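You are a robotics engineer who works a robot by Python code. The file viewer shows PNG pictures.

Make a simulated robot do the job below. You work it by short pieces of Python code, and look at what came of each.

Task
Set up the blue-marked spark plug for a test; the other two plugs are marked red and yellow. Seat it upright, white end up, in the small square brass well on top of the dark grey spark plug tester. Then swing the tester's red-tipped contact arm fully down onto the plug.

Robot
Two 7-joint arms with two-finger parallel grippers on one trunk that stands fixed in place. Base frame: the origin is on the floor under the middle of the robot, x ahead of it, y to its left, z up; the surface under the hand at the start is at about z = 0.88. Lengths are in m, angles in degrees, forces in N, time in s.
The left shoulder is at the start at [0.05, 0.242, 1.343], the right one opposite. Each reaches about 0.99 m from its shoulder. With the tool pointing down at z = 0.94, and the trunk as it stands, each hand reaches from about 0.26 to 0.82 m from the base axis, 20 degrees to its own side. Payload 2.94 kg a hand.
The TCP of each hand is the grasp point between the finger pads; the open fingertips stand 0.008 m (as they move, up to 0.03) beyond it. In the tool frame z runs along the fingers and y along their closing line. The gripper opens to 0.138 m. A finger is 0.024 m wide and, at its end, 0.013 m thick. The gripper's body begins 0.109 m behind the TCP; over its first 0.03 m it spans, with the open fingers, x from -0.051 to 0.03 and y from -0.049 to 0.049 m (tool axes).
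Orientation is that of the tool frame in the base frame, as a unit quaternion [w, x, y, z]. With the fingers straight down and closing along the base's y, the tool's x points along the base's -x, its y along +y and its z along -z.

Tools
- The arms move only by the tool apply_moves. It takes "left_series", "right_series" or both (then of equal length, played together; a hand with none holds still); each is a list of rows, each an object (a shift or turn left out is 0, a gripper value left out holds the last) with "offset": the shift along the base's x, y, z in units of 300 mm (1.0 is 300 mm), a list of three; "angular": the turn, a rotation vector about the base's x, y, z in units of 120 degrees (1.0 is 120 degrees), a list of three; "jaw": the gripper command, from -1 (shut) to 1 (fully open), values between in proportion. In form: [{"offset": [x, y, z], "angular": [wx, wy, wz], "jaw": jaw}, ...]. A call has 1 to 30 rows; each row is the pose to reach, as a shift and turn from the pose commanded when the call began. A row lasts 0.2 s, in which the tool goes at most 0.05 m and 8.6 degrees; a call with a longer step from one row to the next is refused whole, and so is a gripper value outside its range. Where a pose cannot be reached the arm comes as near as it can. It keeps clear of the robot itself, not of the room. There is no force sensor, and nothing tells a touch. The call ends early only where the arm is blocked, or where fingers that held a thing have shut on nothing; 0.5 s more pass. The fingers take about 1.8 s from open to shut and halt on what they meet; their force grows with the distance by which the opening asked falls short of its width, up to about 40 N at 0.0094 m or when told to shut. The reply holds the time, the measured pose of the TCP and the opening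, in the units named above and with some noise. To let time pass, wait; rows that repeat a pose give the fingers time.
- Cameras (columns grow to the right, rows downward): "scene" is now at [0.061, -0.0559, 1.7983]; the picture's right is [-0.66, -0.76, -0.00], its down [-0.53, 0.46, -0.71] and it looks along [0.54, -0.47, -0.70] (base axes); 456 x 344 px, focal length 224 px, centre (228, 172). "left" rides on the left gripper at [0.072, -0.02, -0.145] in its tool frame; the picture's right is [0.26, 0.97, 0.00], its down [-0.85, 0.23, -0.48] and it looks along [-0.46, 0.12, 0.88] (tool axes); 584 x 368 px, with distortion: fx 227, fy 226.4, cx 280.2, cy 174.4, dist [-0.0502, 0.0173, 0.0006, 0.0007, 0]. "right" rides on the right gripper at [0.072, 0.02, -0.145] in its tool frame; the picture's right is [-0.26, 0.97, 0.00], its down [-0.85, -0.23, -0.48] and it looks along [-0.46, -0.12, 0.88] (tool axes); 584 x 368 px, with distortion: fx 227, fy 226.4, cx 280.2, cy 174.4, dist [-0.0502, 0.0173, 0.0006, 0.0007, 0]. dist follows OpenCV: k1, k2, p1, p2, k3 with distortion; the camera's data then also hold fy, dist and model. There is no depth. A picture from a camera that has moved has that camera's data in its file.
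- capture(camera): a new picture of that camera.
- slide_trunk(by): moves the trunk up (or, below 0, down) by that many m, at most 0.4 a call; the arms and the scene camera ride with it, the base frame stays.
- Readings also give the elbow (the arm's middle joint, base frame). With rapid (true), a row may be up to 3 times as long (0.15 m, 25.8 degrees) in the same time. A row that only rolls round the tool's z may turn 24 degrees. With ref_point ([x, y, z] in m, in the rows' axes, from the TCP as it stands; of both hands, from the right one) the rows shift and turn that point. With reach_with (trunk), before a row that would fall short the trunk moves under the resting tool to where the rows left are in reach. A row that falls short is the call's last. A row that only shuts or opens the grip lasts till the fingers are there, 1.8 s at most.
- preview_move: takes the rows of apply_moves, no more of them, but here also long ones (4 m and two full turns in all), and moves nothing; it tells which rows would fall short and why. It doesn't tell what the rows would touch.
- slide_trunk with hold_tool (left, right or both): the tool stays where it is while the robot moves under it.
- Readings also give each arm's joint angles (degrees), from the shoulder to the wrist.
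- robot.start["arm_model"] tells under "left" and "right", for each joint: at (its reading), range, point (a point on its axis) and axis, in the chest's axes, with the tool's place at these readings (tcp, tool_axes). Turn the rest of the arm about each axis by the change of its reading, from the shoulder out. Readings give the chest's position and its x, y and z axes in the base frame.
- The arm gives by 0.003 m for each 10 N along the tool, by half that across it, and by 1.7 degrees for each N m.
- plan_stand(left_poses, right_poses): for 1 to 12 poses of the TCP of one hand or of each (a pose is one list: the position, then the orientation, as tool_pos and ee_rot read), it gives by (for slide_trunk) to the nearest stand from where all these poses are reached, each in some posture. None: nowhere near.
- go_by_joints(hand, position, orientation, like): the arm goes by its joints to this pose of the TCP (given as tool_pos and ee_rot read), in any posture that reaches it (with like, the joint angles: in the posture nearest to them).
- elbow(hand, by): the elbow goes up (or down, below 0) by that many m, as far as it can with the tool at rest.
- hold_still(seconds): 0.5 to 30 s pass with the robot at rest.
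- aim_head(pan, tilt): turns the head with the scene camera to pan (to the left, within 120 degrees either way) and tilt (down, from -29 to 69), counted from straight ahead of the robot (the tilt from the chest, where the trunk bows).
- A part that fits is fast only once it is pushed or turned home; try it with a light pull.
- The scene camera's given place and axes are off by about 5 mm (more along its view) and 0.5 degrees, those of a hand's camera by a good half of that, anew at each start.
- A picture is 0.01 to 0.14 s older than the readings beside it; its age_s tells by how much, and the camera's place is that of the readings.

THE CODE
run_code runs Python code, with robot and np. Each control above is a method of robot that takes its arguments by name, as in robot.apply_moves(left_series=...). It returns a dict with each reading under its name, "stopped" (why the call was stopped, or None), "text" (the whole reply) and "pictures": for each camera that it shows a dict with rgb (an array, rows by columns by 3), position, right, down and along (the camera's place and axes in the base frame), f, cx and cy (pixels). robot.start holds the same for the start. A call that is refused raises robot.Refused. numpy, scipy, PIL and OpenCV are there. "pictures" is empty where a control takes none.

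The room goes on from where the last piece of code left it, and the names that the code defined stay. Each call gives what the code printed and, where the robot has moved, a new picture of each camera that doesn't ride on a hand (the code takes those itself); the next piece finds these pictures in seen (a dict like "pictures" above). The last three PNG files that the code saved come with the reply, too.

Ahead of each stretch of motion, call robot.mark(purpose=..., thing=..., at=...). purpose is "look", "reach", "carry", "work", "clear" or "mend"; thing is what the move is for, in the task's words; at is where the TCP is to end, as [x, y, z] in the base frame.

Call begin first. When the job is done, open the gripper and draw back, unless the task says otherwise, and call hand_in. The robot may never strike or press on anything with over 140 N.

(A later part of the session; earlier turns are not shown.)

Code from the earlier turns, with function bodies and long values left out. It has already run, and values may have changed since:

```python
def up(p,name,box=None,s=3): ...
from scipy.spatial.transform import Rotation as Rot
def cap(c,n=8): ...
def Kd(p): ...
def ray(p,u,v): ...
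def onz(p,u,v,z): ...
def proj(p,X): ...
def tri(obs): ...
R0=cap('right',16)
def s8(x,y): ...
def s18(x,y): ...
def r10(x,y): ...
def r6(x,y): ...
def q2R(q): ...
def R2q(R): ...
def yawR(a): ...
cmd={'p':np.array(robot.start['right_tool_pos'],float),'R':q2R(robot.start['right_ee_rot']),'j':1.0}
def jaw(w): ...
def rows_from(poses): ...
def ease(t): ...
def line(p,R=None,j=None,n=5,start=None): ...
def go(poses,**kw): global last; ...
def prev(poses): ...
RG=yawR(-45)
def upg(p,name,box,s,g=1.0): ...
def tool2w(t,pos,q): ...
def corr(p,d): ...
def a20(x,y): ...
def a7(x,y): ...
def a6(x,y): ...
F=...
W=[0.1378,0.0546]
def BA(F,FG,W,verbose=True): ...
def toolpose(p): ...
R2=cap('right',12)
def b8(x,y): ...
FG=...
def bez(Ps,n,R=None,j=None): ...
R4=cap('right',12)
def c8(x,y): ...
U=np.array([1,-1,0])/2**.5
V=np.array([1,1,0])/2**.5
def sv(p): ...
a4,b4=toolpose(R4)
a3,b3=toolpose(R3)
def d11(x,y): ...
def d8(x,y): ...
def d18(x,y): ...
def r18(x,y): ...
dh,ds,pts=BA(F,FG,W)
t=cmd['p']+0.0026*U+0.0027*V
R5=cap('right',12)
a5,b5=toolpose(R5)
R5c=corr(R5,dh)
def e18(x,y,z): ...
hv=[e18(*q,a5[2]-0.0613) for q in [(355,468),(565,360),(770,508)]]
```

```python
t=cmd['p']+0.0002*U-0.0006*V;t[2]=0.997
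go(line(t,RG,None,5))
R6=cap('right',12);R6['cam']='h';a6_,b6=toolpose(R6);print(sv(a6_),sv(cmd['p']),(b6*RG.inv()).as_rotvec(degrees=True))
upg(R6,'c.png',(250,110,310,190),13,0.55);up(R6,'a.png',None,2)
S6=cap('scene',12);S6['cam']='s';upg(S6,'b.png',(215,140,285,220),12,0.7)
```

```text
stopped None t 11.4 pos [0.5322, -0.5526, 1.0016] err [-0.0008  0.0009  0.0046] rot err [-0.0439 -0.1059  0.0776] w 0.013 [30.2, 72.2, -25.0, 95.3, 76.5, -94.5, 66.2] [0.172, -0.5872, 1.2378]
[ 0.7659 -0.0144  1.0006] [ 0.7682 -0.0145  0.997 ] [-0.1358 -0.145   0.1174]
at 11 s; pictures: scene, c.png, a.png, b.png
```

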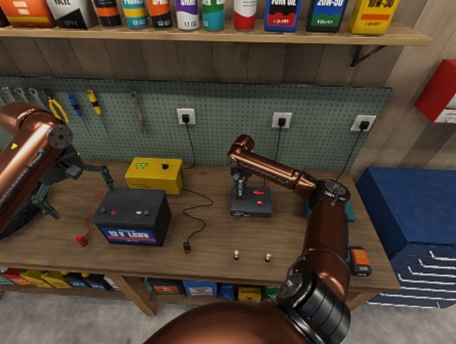

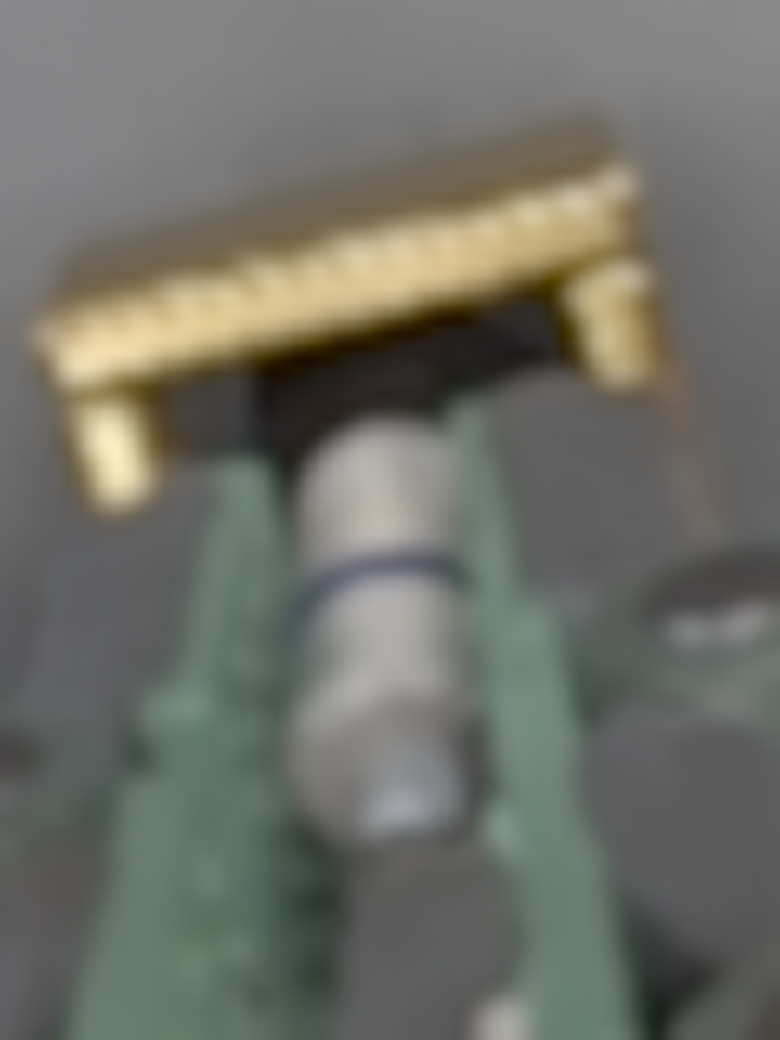

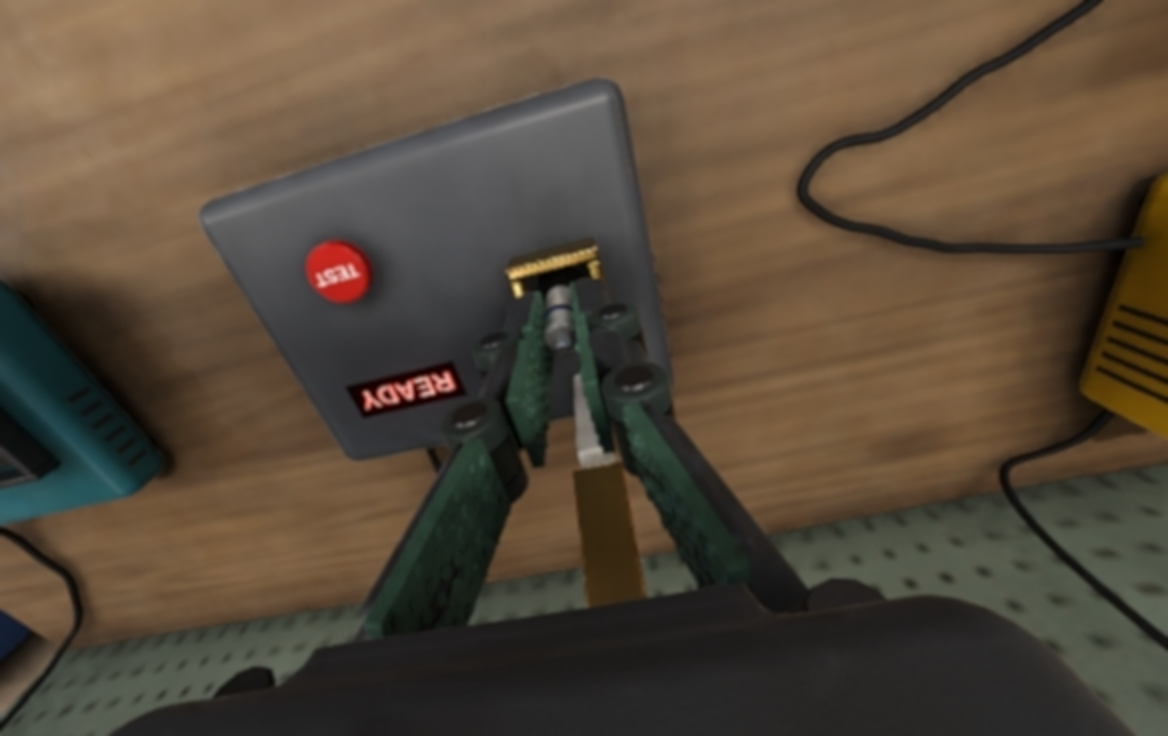

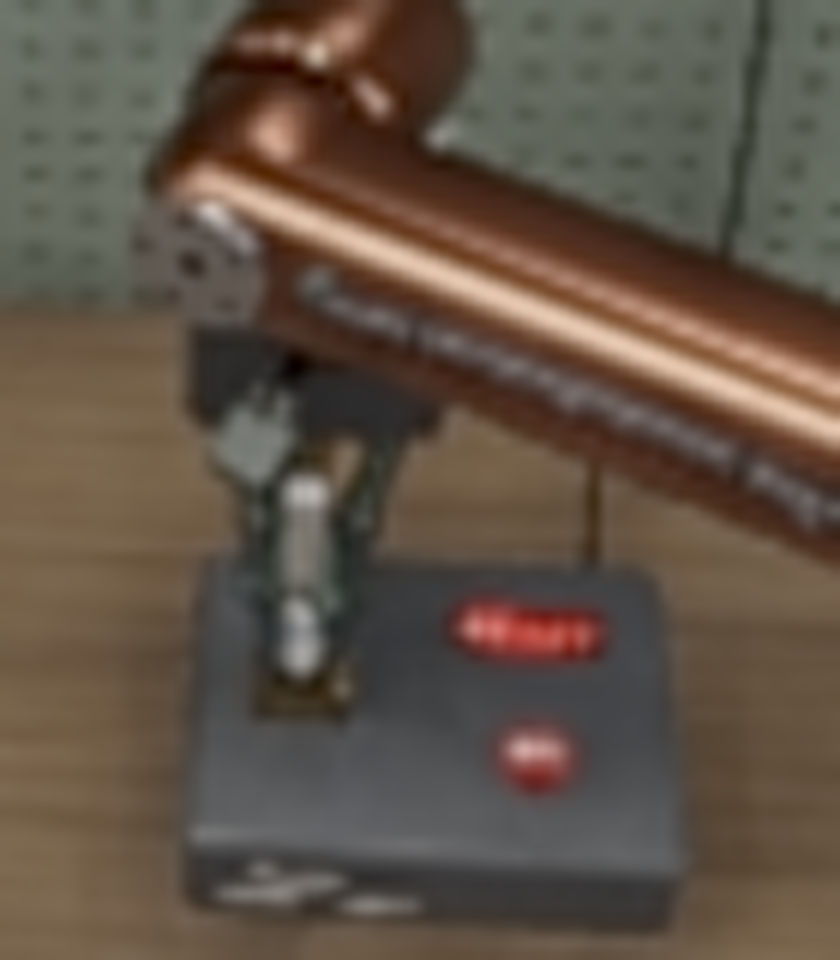

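```python
upg(R6,'a.png',(270,180,340,310),8,0.6)
upg(R6,'b.png',(145,110,245,215),10,0.7)
```

```text
at 11 s; pictures: a.png, b.png
```

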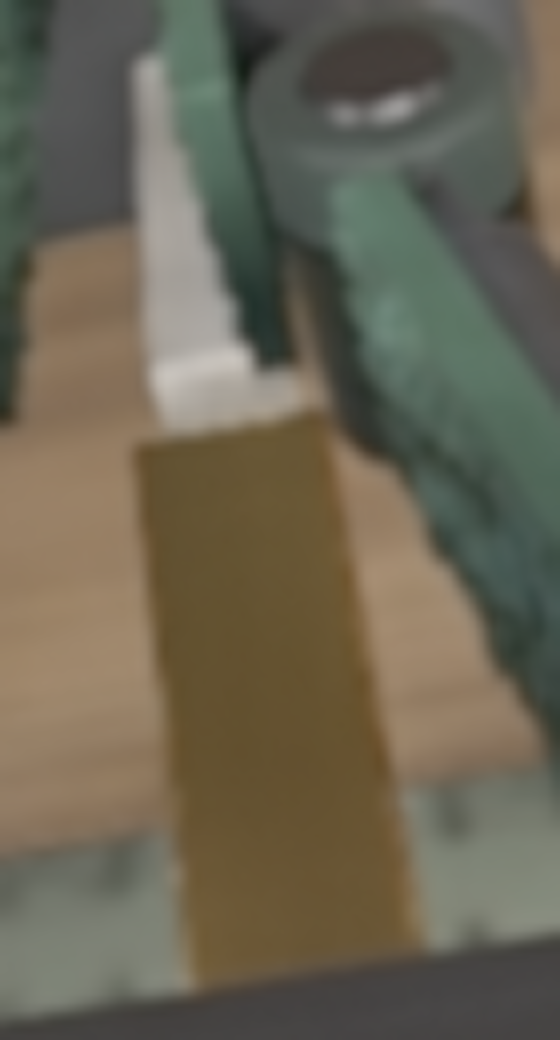

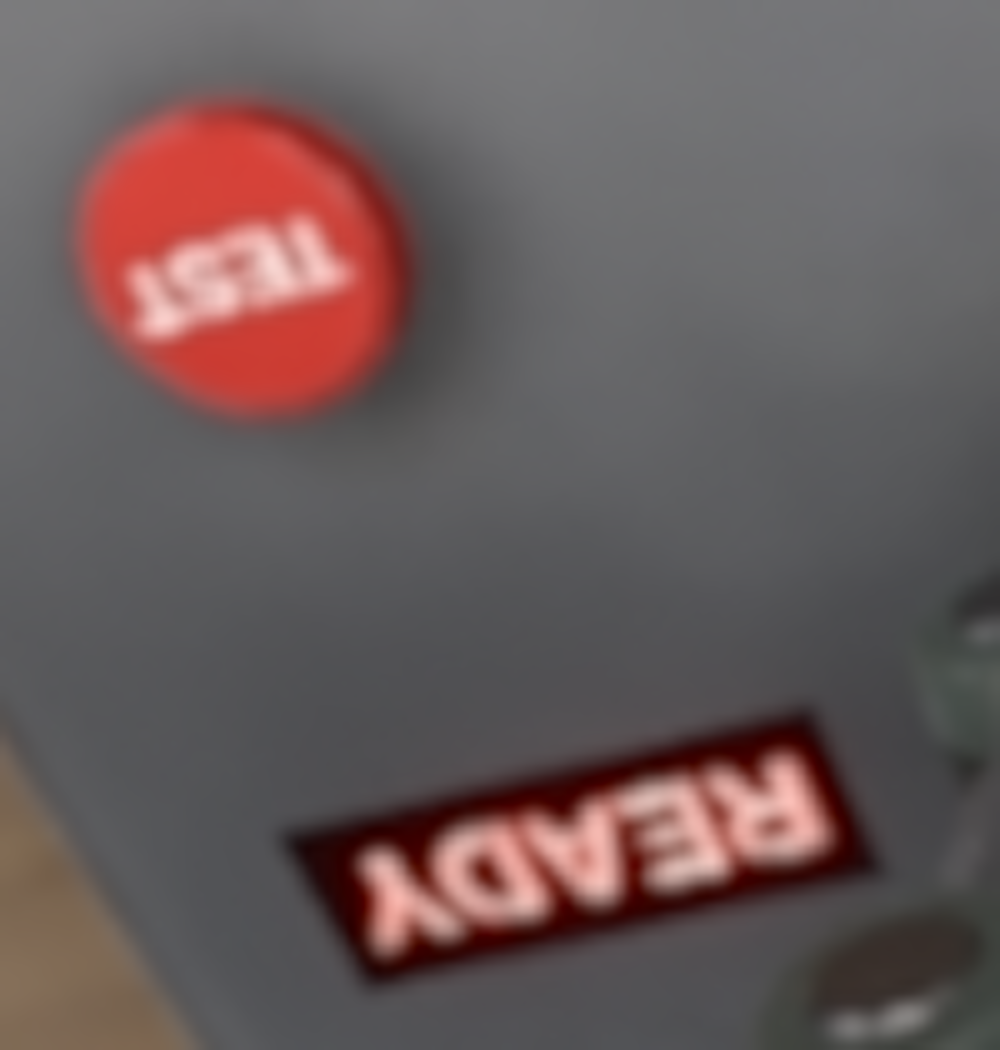

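```python
def f8(x,y): return (R6,270+x/8,180+y/8)
def f10(x,y): return (R6,145+x/10,110+y/10)
F['button'].append(f10(237,262));F['d1'].append(f10(277,835));F['d2'].append(f10(813,700));F['d3'].append(f10(888,876));F['d4'].append(f10(365,998))
F['bb1'].append(f8(133,447))
dh,ds,pts=BA(F,FG,W,False)
def onv(o,v=-0.015):
    p,a,b=o;c,r=ray(corr(p,dh if p['cam']=='h' else ds),a,b);return sv(c+r*(v-c@V)/(r@V))
for k in ['post top','bb1','be1','be2','brass end','tip']: print(k,sv(pts[k]))
R6c=corr(R6,dh);R0c=corr(R0,dh)
print('post base front',sv(onz(R6c,*f8(133,57)[1:],0.94)))
for z in (0.995,1.0,1.005): print(z,'post top front',sv(onz(R6c,*f8(150,368)[1:],z)),'bar root',sv(onz(R6c,*f8(133,447)[1:],z)),sv(onz(R6c,*f8(322,408)[1:],z)))
print('R0 in plane: tip',onv(r6(430,995)),'brass end',onv(r6(452,875)),'root',onv(r18(72,945),-0.025),onv(r18(238,1010),-0.005))
```

```text
post top [ 0.8198 -0.0135  0.9986]
bb1 [ 0.8228 -0.0247  1.0018]
be1 [ 0.8394 -0.0246  1.07  ]
be2 [ 0.8382 -0.0054  1.0713]
brass end [ 0.8388 -0.0151  1.0708]
tip [ 0.8536 -0.0138  1.1037]
post base front [ 0.8151 -0.0211  0.94  ]
0.995 post top front [ 0.8189 -0.0218  0.995 ] bar root [ 0.8291 -0.0261  0.995 ] [ 0.8289 -0.0056  0.995 ]
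1.0 post top front [ 0.8145 -0.0209  1.    ] bar root [ 0.8244 -0.0251  1.    ] [ 0.8242 -0.0053  1.    ]
1.005 post top front [ 0.8102 -0.02    1.005 ] bar root [ 0.8197 -0.0241  1.005 ] [ 0.8195 -0.005   1.005 ]
R0 in plane: tip [ 0.8529 -0.015   1.1071] brass end [ 0.839  -0.015   1.0704] root [ 0.8225 -0.025   1.0062] [ 0.8212 -0.005   1.0046]
at 11 s; pictures: none, as the robot has not moved
```

```python
def uvz(u,v,z): return u*U+v*V+np.array([0,0,z])
robot.mark(purpose='clear',thing='blue-marked spark plug',at=(cmd['p']+[0,0,0.003]).tolist())
t=cmd['p']+[0,0,0.003]
go([(t,RG,None),(t,RG,jaw(0.044))])
g=uvz(0.8495,-0.0148,1.1075)
robot.mark(purpose='reach',thing="tester's red-tipped contact arm",at=g.tolist())
go(bez([cmd['p'],cmd['p']+[0,0,0.075],g],8))
R7=cap('right',12);R7['cam']='h';a7_,b7=toolpose(R7);print(sv(a7_),sv(cmd['p']))
upg(R7,'c.png',(225,30,345,220),6,0.6);up(R7,'a.png',None,2)
S7=cap('scene',12);S7['cam']='s';upg(S7,'b.png',(215,140,285,220),12,0.7)
```

```text
stopped None t 12.6 pos [0.5326, -0.5529, 1.0011] err [-0.0004  0.0006  0.0011] rot err [-0.0439 -0.1059  0.0776] w 0.0434 [30.1, 72.2, -24.9, 95.3, 76.5, -94.5, 66.2] [0.172, -0.5872, 1.2378]
stopped None t 14.7 pos [0.5895, -0.6101, 1.1077] err [-0.0007  0.0011  0.0002] rot err [ 0.1935  0.1678 -0.0282] w 0.0434 [49.8, 70.0, -28.0, 73.6, 76.4, -105.0, 53.0] [0.2444, -0.563, 1.2824]
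[ 0.8489 -0.014   1.1069] [ 0.8495 -0.0148  1.1075]
at 15 s; pictures: scene, c.png, a.png, b.png
```

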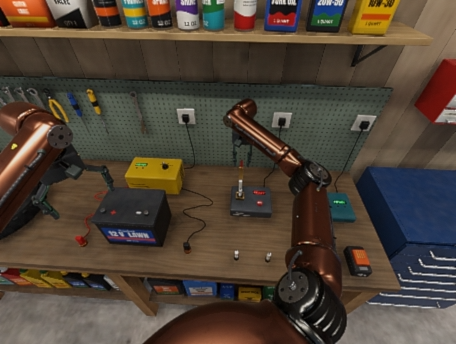

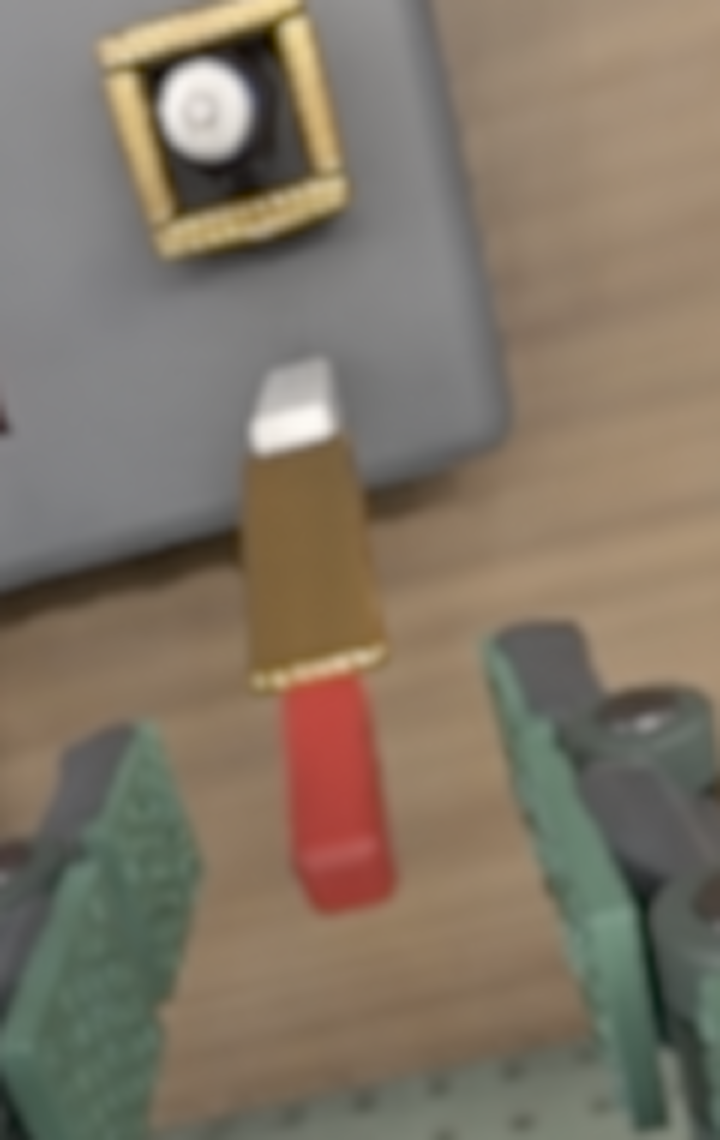

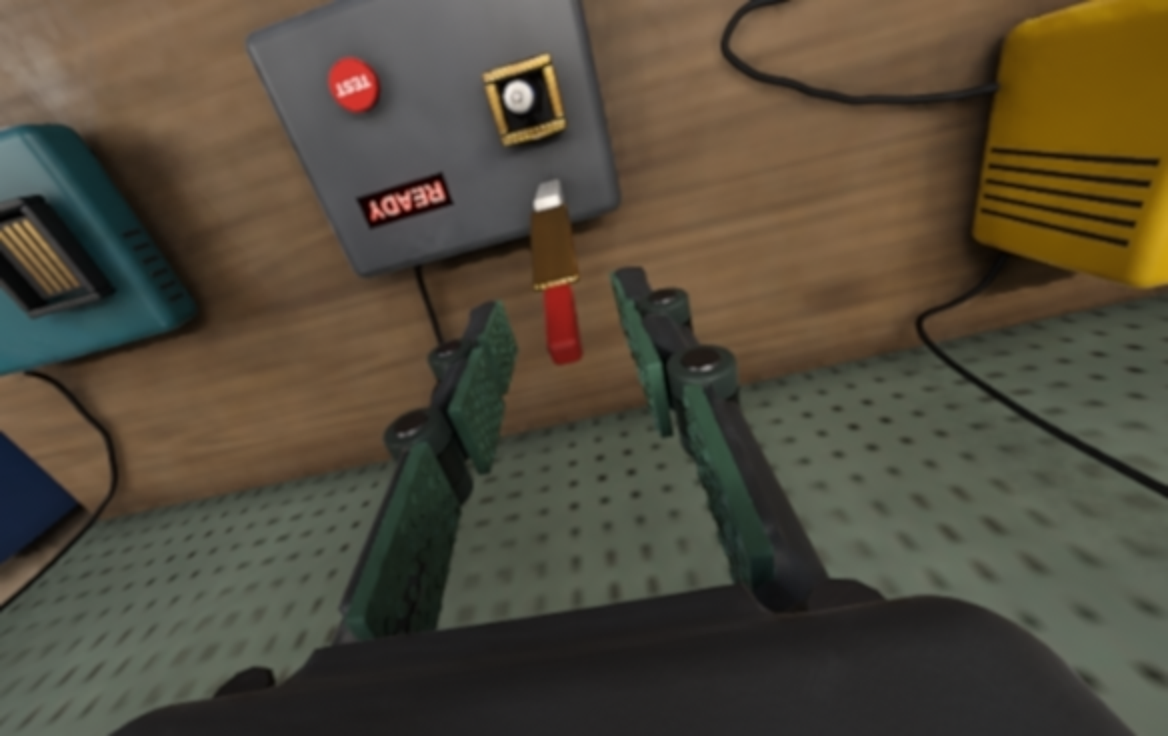

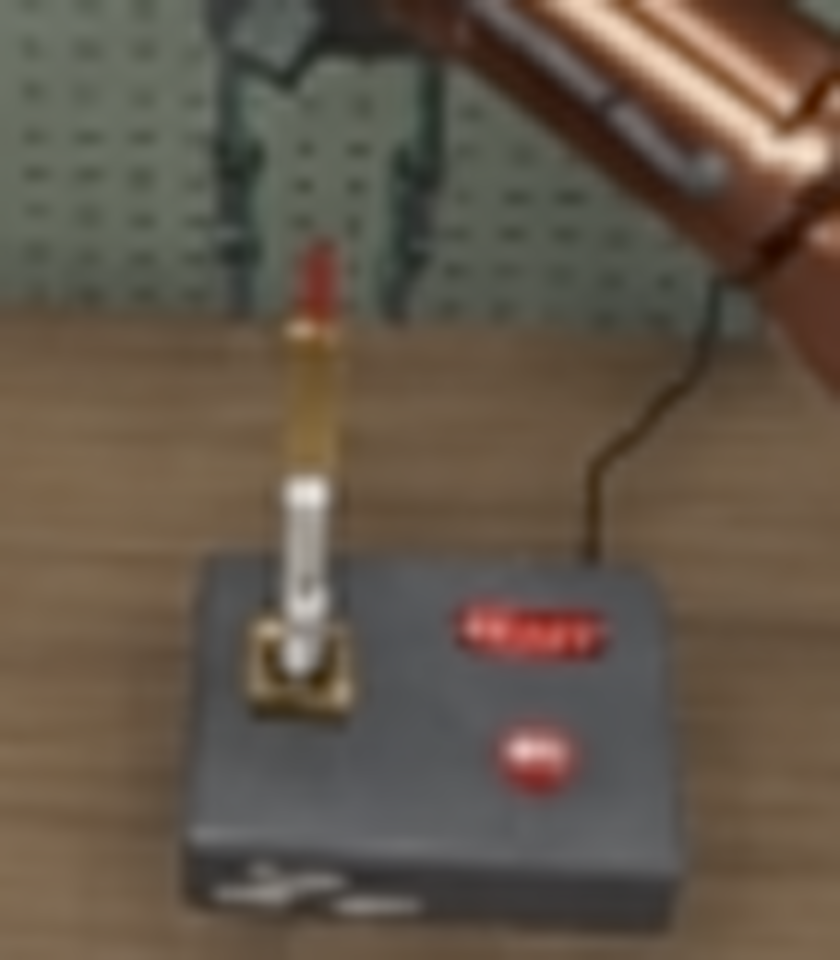

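```python
def g6(x,y): return (R7,225+x/6,30+y/6)
R7c=corr(R7,dh)
F['be1'].append(g6(248,688));F['be2'].append(g6(388,654));F['bb1'].append(g6(243,460));F['tip'].append(g6(346,882))
F['w1'].append(g6(95,45));F['w3'].append(g6(352,207))
dh,ds,pts=BA(F,FG,W,False);R7c=corr(R7,dh)
for k in ['bb1','be1','be2','tip','w1','w3']: print(k,sv(pts[k]))
for z in (1.10,1.104,1.108): print(z,[sv(onz(R7c,*g6(*q)[1:],zz)) for q,zz in [((295,862),z),((385,843),z),((316,916),z-.003),((398,898),z-.003)]])
print('plug top',sv(onz(R7c,*g6(202,110)[1:],1.002)))
H=np.array([0.8245,1.0025]);GP=np.array([0,0,0.016])
gp0=sv(cmd['p']+cmd['R'].apply(GP));d=np.array([gp0[0],gp0[2]])-H;rad=np.linalg.norm(d);a0=np.degrees(np.arctan2(d[1],-d[0]));print(rad,a0)
def arcpose(sw,frac=0.45,j=None):
    a=np.radians(a0-sw);R=Rot.from_rotvec(-V*np.radians(sw*frac))*RG
    return (uvz(H[0]-rad*np.cos(a),gp0[1],H[1]+rad*np.sin(a))-R.apply(GP),R,j)
print(sv(arcpose(103)[0]),sv(arcpose(103)[1].apply([0,0,1])))
prev([arcpose(103*ease(i/14)) for i in range(1,15)])
```

```text
bb1 [ 0.822  -0.0244  1.0028]
be1 [ 0.8395 -0.0243  1.07  ]
be2 [ 0.8393 -0.0049  1.0703]
tip [ 0.8537 -0.0141  1.1045]
w1 [ 0.7495 -0.035   0.9504]
w3 [0.7891 0.0056 0.954 ]
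1.1 [array([ 0.8519, -0.02  ,  1.1   ]), array([ 0.8522, -0.0088,  1.1   ]), array([ 0.8616, -0.02  ,  1.097 ]), array([ 0.8617, -0.0094,  1.097 ])]
1.104 [array([ 0.8499, -0.0193,  1.104 ]), array([ 0.8502, -0.0085,  1.104 ]), array([ 0.8594, -0.0194,  1.101 ]), array([ 0.8595, -0.009 ,  1.101 ])]
1.108 [array([ 0.8479, -0.0187,  1.108 ]), array([ 0.8481, -0.0081,  1.108 ]), array([ 0.8571, -0.0187,  1.105 ]), array([ 0.8572, -0.0086,  1.105 ])]
plug top [ 0.7676 -0.0141  1.002 ]
0.09244457799135647 105.68999292908383
[ 0.7206 -0.0148  1.0179] [ 0.7236  0.     -0.6903]
every row is in reach
at 15 s; pictures: scene
```

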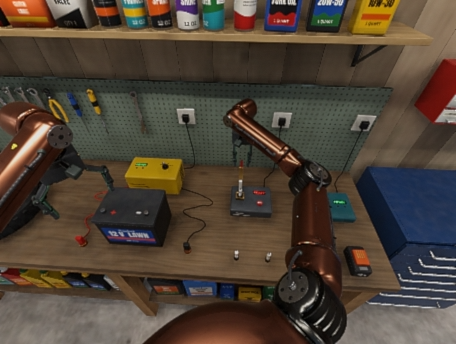

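```python
go([(cmd['p'],RG,jaw(0.0085))])
R8=cap('right',8);R8['cam']='h'
upg(R8,'c.png',(225,30,345,220),6,0.6)
```

```text
stopped None t 16.0 pos [0.5892, -0.6098, 1.1082] err [-0.001   0.0014  0.0007] rot err [ 0.0438  0.1058 -0.0282] w 0.0118 [49.8, 70.0, -27.9, 73.7, 76.4, -105.0, 53.1] [0.2444, -0.563, 1.2824]
at 16 s; pictures: scene, c.png
```

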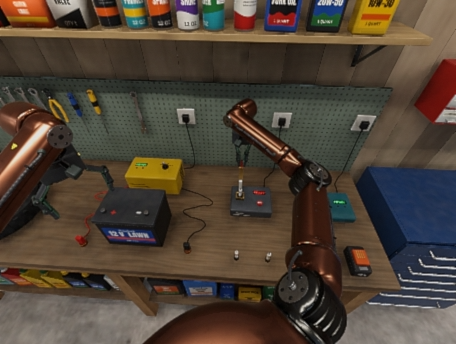

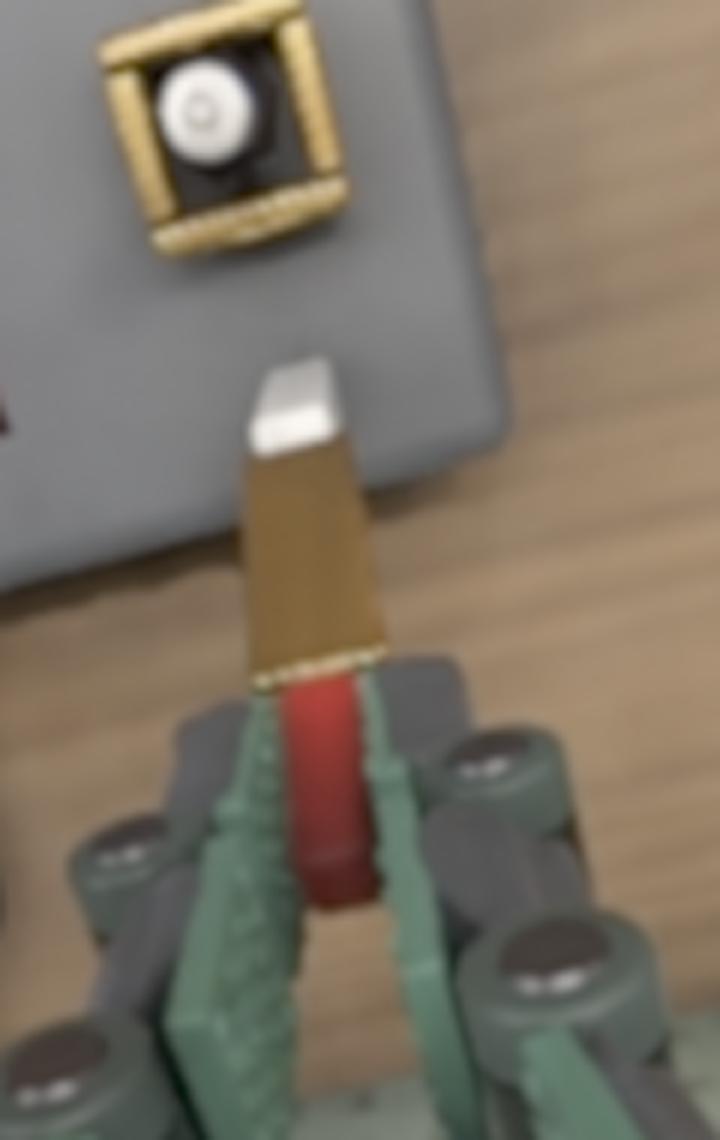

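```python
robot.mark(purpose='work',thing="tester's red-tipped contact arm",at=arcpose(104)[0].tolist())
go([arcpose(88*ease(i/12)) for i in range(1,13)])
R9=cap('right',12);R9['cam']='h';a9,b9=toolpose(R9);print(sv(a9),sv(cmd['p']))
upg(R9,'c.png',(215,90,355,240),7,0.6);up(R9,'a.png',None,2)
S9=cap('scene',12);S9['cam']='s';upg(S9,'b.png',(215,140,285,220),12,0.7)
```

```text
stopped None t 19.0 pos [0.5042, -0.5253, 1.0427] err [ 0.0011 -0.0013 -0.0002] rot err [-0.3827 -0.25   -0.0858] w 0.0118 [11.8, 80.1, -27.8, 130.4, 31.1, -86.8, 96.9] [0.0961, -0.6109, 1.2526]
[ 0.7275 -0.0157  1.0425] [ 0.7262 -0.0148  1.0429]
at 19 s; pictures: scene, c.png, a.png, b.png
```

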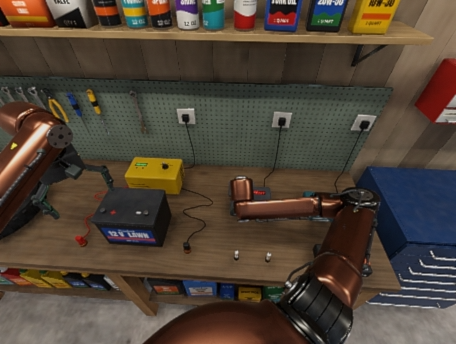

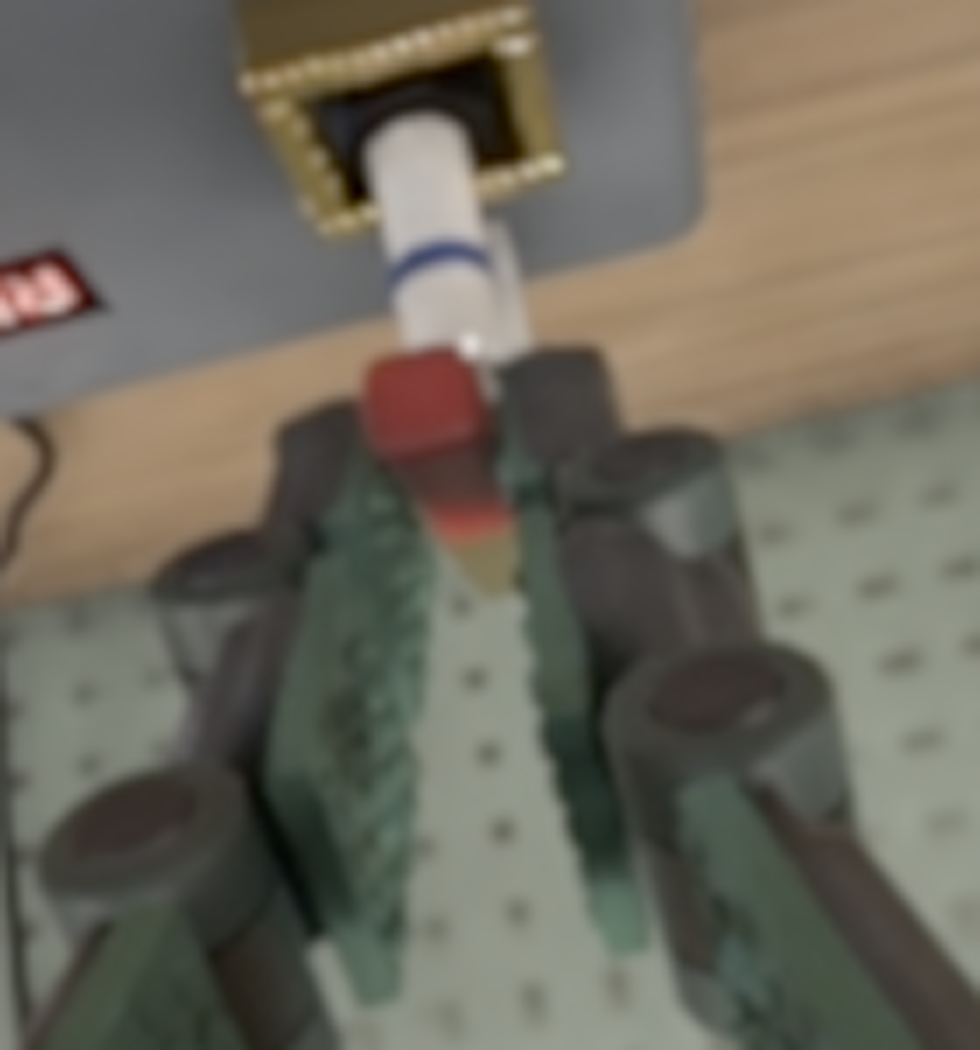

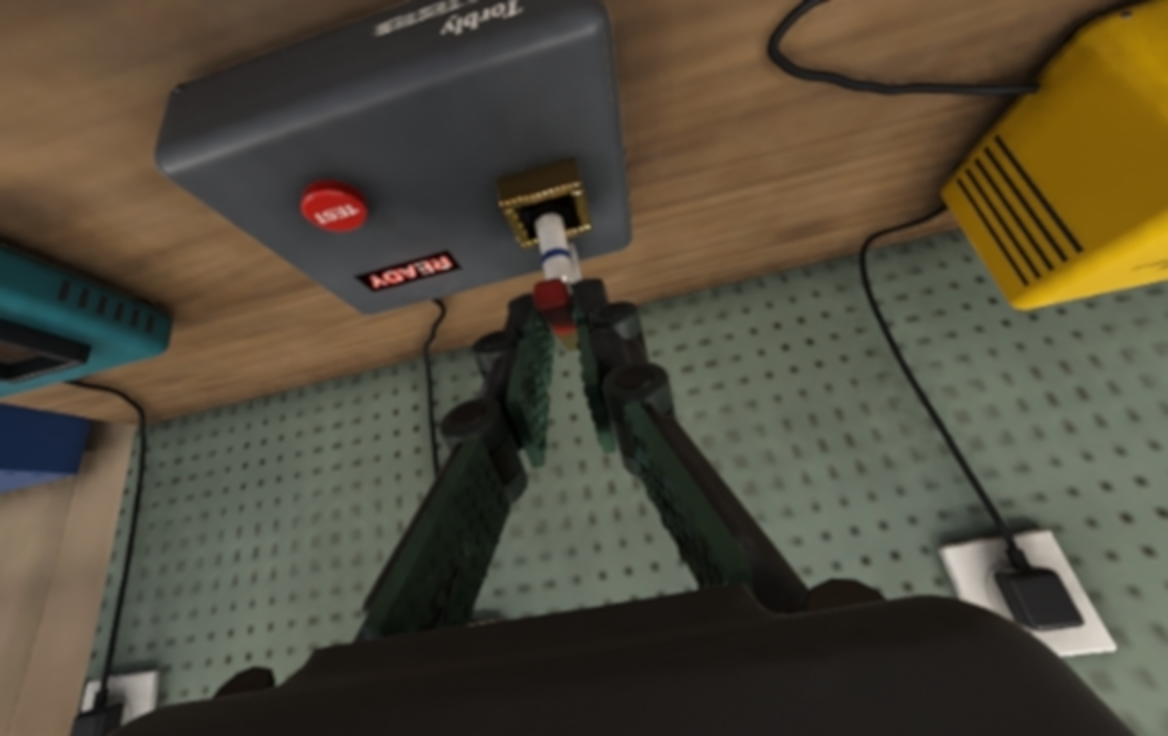

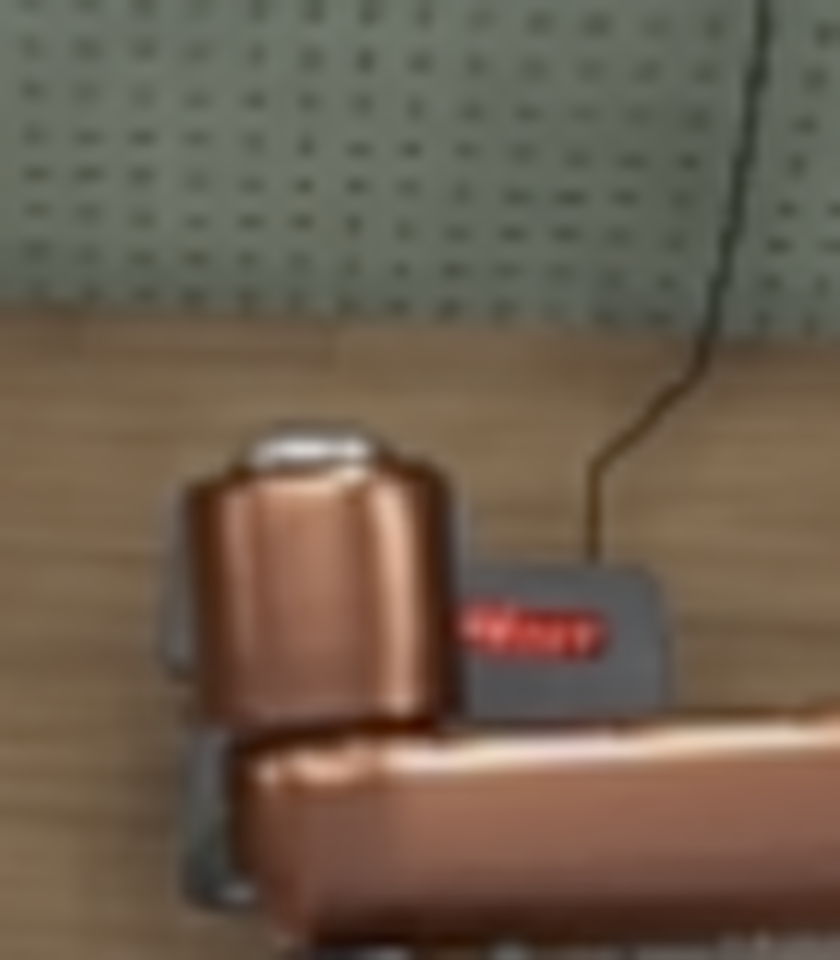

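```python
print('tip end',onv((R9,215+424/7,90+403/7),-0.0145))
go([arcpose(88+17*ease(i/4)) for i in range(1,5)])
R10=cap('right',12);R10['cam']='h';a10,b10=toolpose(R10);print(sv(a10),sv(cmd['p']),(b10*cmd['R'].inv()).as_rotvec(degrees=True))
upg(R10,'c.png',(215,90,355,240),7,0.6);up(R10,'a.png',None,2)
```

```text
tip end [ 0.7131 -0.0145  1.0302]
stopped None t 20.5 pos [0.4981, -0.5181, 1.0205] err [-0.0008  0.0017  0.006 ] rot err [-0.5572 -0.822  -0.0126] w 0.0118 [8.9, 76.0, -33.9, 130.5, 14.1, -87.4, 101.3] [0.0874, -0.6086, 1.2209]
[ 0.7194 -0.0149  1.0196] [ 0.7203 -0.0148  1.0145] [-0.5065 -0.6686  0.0416]
at 21 s; pictures: scene, c.png, a.png
```

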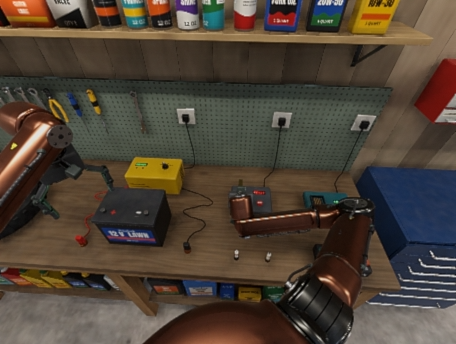

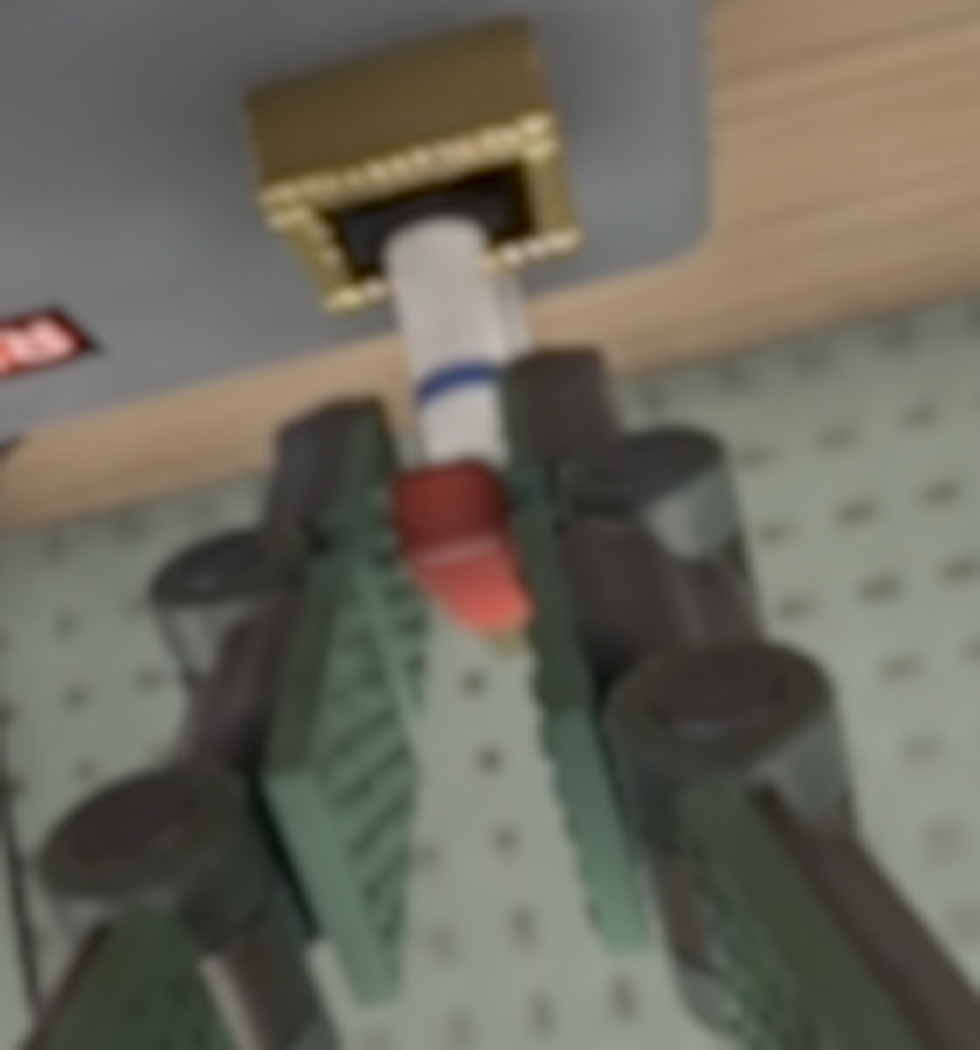

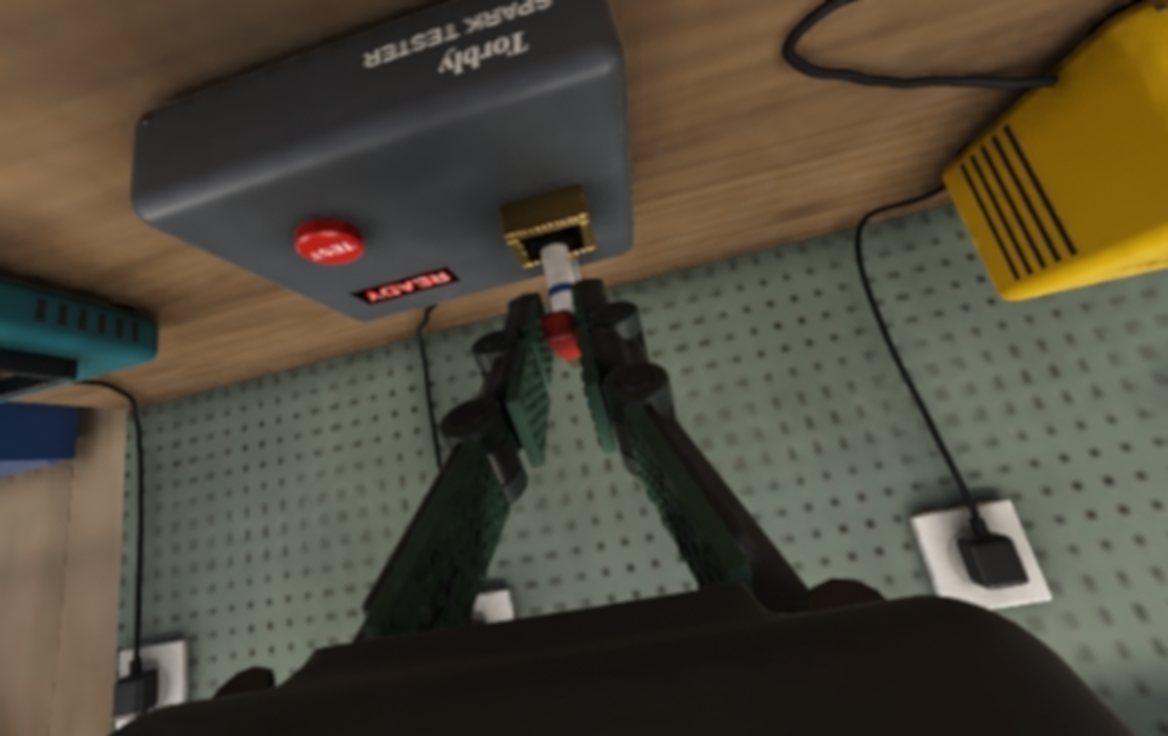

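```python
def onu(o,u):
    p,a,b=o;c,r=ray(corr(p,dh if p['cam']=='h' else ds),a,b);return sv(c+r*(u-c@U)/(r@U))
def h7(x,y): return (R10,215+x/7,90+y/7)
print('R9 tip',onu((R9,215+424/7,90+403/7),0.720))
print('tip centre',onu(h7(450,508),0.717),'top',onu(h7(455,552),0.717),'bot',onu(h7(445,463),0.717))
print('red far end',onu(h7(503,630),0.754),'brass far end',onu(h7(515,653),0.824))
print('well bottom',onu(h7(385,55),0.749),'well top',onu(h7(405,155),0.749),'band',onu(h7(455,378),0.7605))
print(sv(corr(R10,dh)['position']))
```

```text
R9 tip [ 0.72   -0.0154  1.0264]
tip centre [ 0.717  -0.0145  1.0128] top [ 0.717  -0.0149  1.0173] bot [ 0.717  -0.014   1.0082]
red far end [ 0.754  -0.0156  1.0178] brass far end [ 0.824  -0.0214  1.0065]
well bottom [ 0.749  -0.0146  0.9408] well top [ 0.749  -0.0148  0.9557] band [ 0.7605 -0.0155  0.9822]
[0.5685 0.0031 1.0591]
at 21 s; pictures: none, as the robot has not moved
```

```python
back=uvz(0.68,-0.0148,1.14)
robot.mark(purpose='clear',thing="tester's red-tipped contact arm",at=back.tolist())
go([(cmd['p'],cmd['R'],jaw(0.06))])
R11=cap('right',16);R11['cam']='h';a11,b11=toolpose(R11);print(sv(a11),sv(cmd['p']),(b11*cmd['R'].inv()).as_rotvec(degrees=True))
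upg(R11,'c.png',(240,95,330,205),10,0.6);up(R11,'a.png',None,2)
```

```text
stopped None t 21.7 pos [0.4982, -0.5184, 1.017] err [-0.0007  0.0014  0.0025] rot err [ 0.0853 -0.0938  0.1523] w 0.0597 [8.9, 75.8, -33.7, 130.2, 15.0, -87.1, 101.0] [0.0893, -0.6091, 1.2178]
[ 0.7189 -0.0141  1.0164] [ 0.7203 -0.0148  1.0145] [ 0.0791 -0.0314  0.1131]
at 22 s; pictures: scene, c.png, a.png
```

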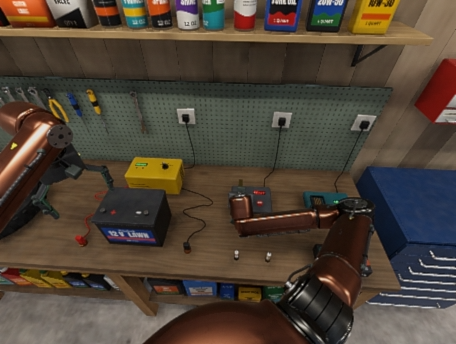

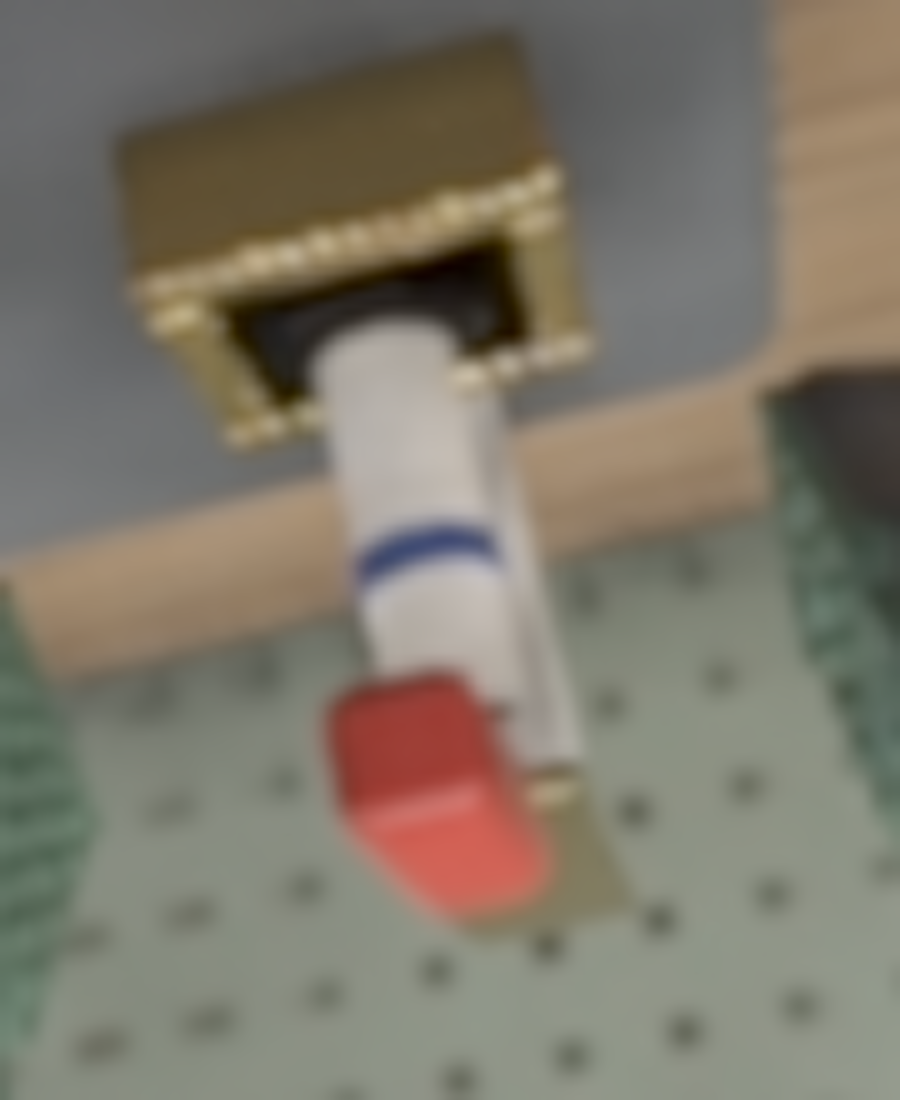

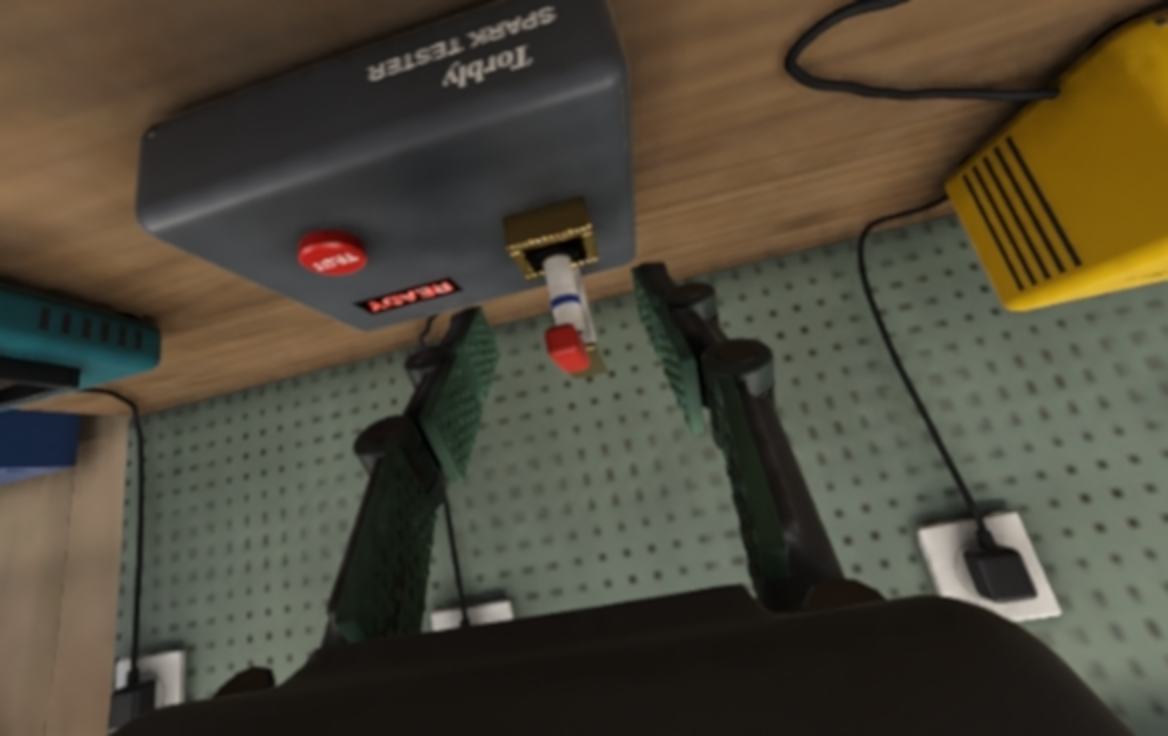

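```python
def k10(x,y): return (R11,240+x/10,95+y/10)
print('tip centre',onu(k10(405,745),0.717),'top',onu(k10(415,805),0.717),'red far',onu(k10(500,905),0.754))
print('bar front top',onu(k10(580,795),0.754),'bot',onu(k10(575,768),0.754),'bar root top',onu(k10(637,912),0.824))
print('white top front',onu(k10(505,705),0.763))
print('well bottom',onu(k10(318,80),0.749))
```

```text
tip centre [ 0.717  -0.0139  1.0146] top [ 0.717  -0.014   1.0189] red far [ 0.754  -0.0131  1.0193]
bar front top [ 0.754  -0.0046  1.0116] bot [ 0.754  -0.0045  1.0092] bar root top [ 0.824  -0.0043  1.0089]
white top front [ 0.763  -0.0098  0.9996]
well bottom [ 0.749  -0.0134  0.9419]
at 22 s; pictures: none, as the robot has not moved
```

```python
R2c=corr(R2,dh)
hv=[onz(R2c,160+x/16,25+y/16,0.88) for x,y in [(895,225),(985,480),(850,665)]]
print(hv,hv[0]+hv[2]-hv[1])
def height(pc,u,v,xy):
    c,r=ray(pc,u,v);t=((np.array(xy[:2])-c[:2])@r[:2])/(r[:2]@r[:2]);return c+r*t
for xy in (hv[0]+hv[2]-hv[1],pts['yel wtop']):
    print('yellow: terminal',height(R2c,160+195/16,25+390/16,xy),'white',height(R2c,160+300/16,25+392/16,xy))
# bar end thickness in the open state
R7c=corr(R7,dh)
upg(R11,'c.png',(280,155,310,195),25,0.7)
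upg(R7,'b.png',(255,125,300,190),15,0.7)
```

```text
[array([ 0.2493, -0.4331,  0.88  ]), array([ 0.2576, -0.4412,  0.88  ]), array([ 0.2551, -0.4523,  0.88  ])] [ 0.2468 -0.4442  0.88  ]
yellow: terminal [ 0.2467 -0.444   0.9455] white [ 0.2466 -0.4439  0.9367]
yellow: terminal [ 0.2474 -0.4436  0.9474] white [ 0.2474 -0.4436  0.9387]
at 22 s; pictures: c.png, b.png
```

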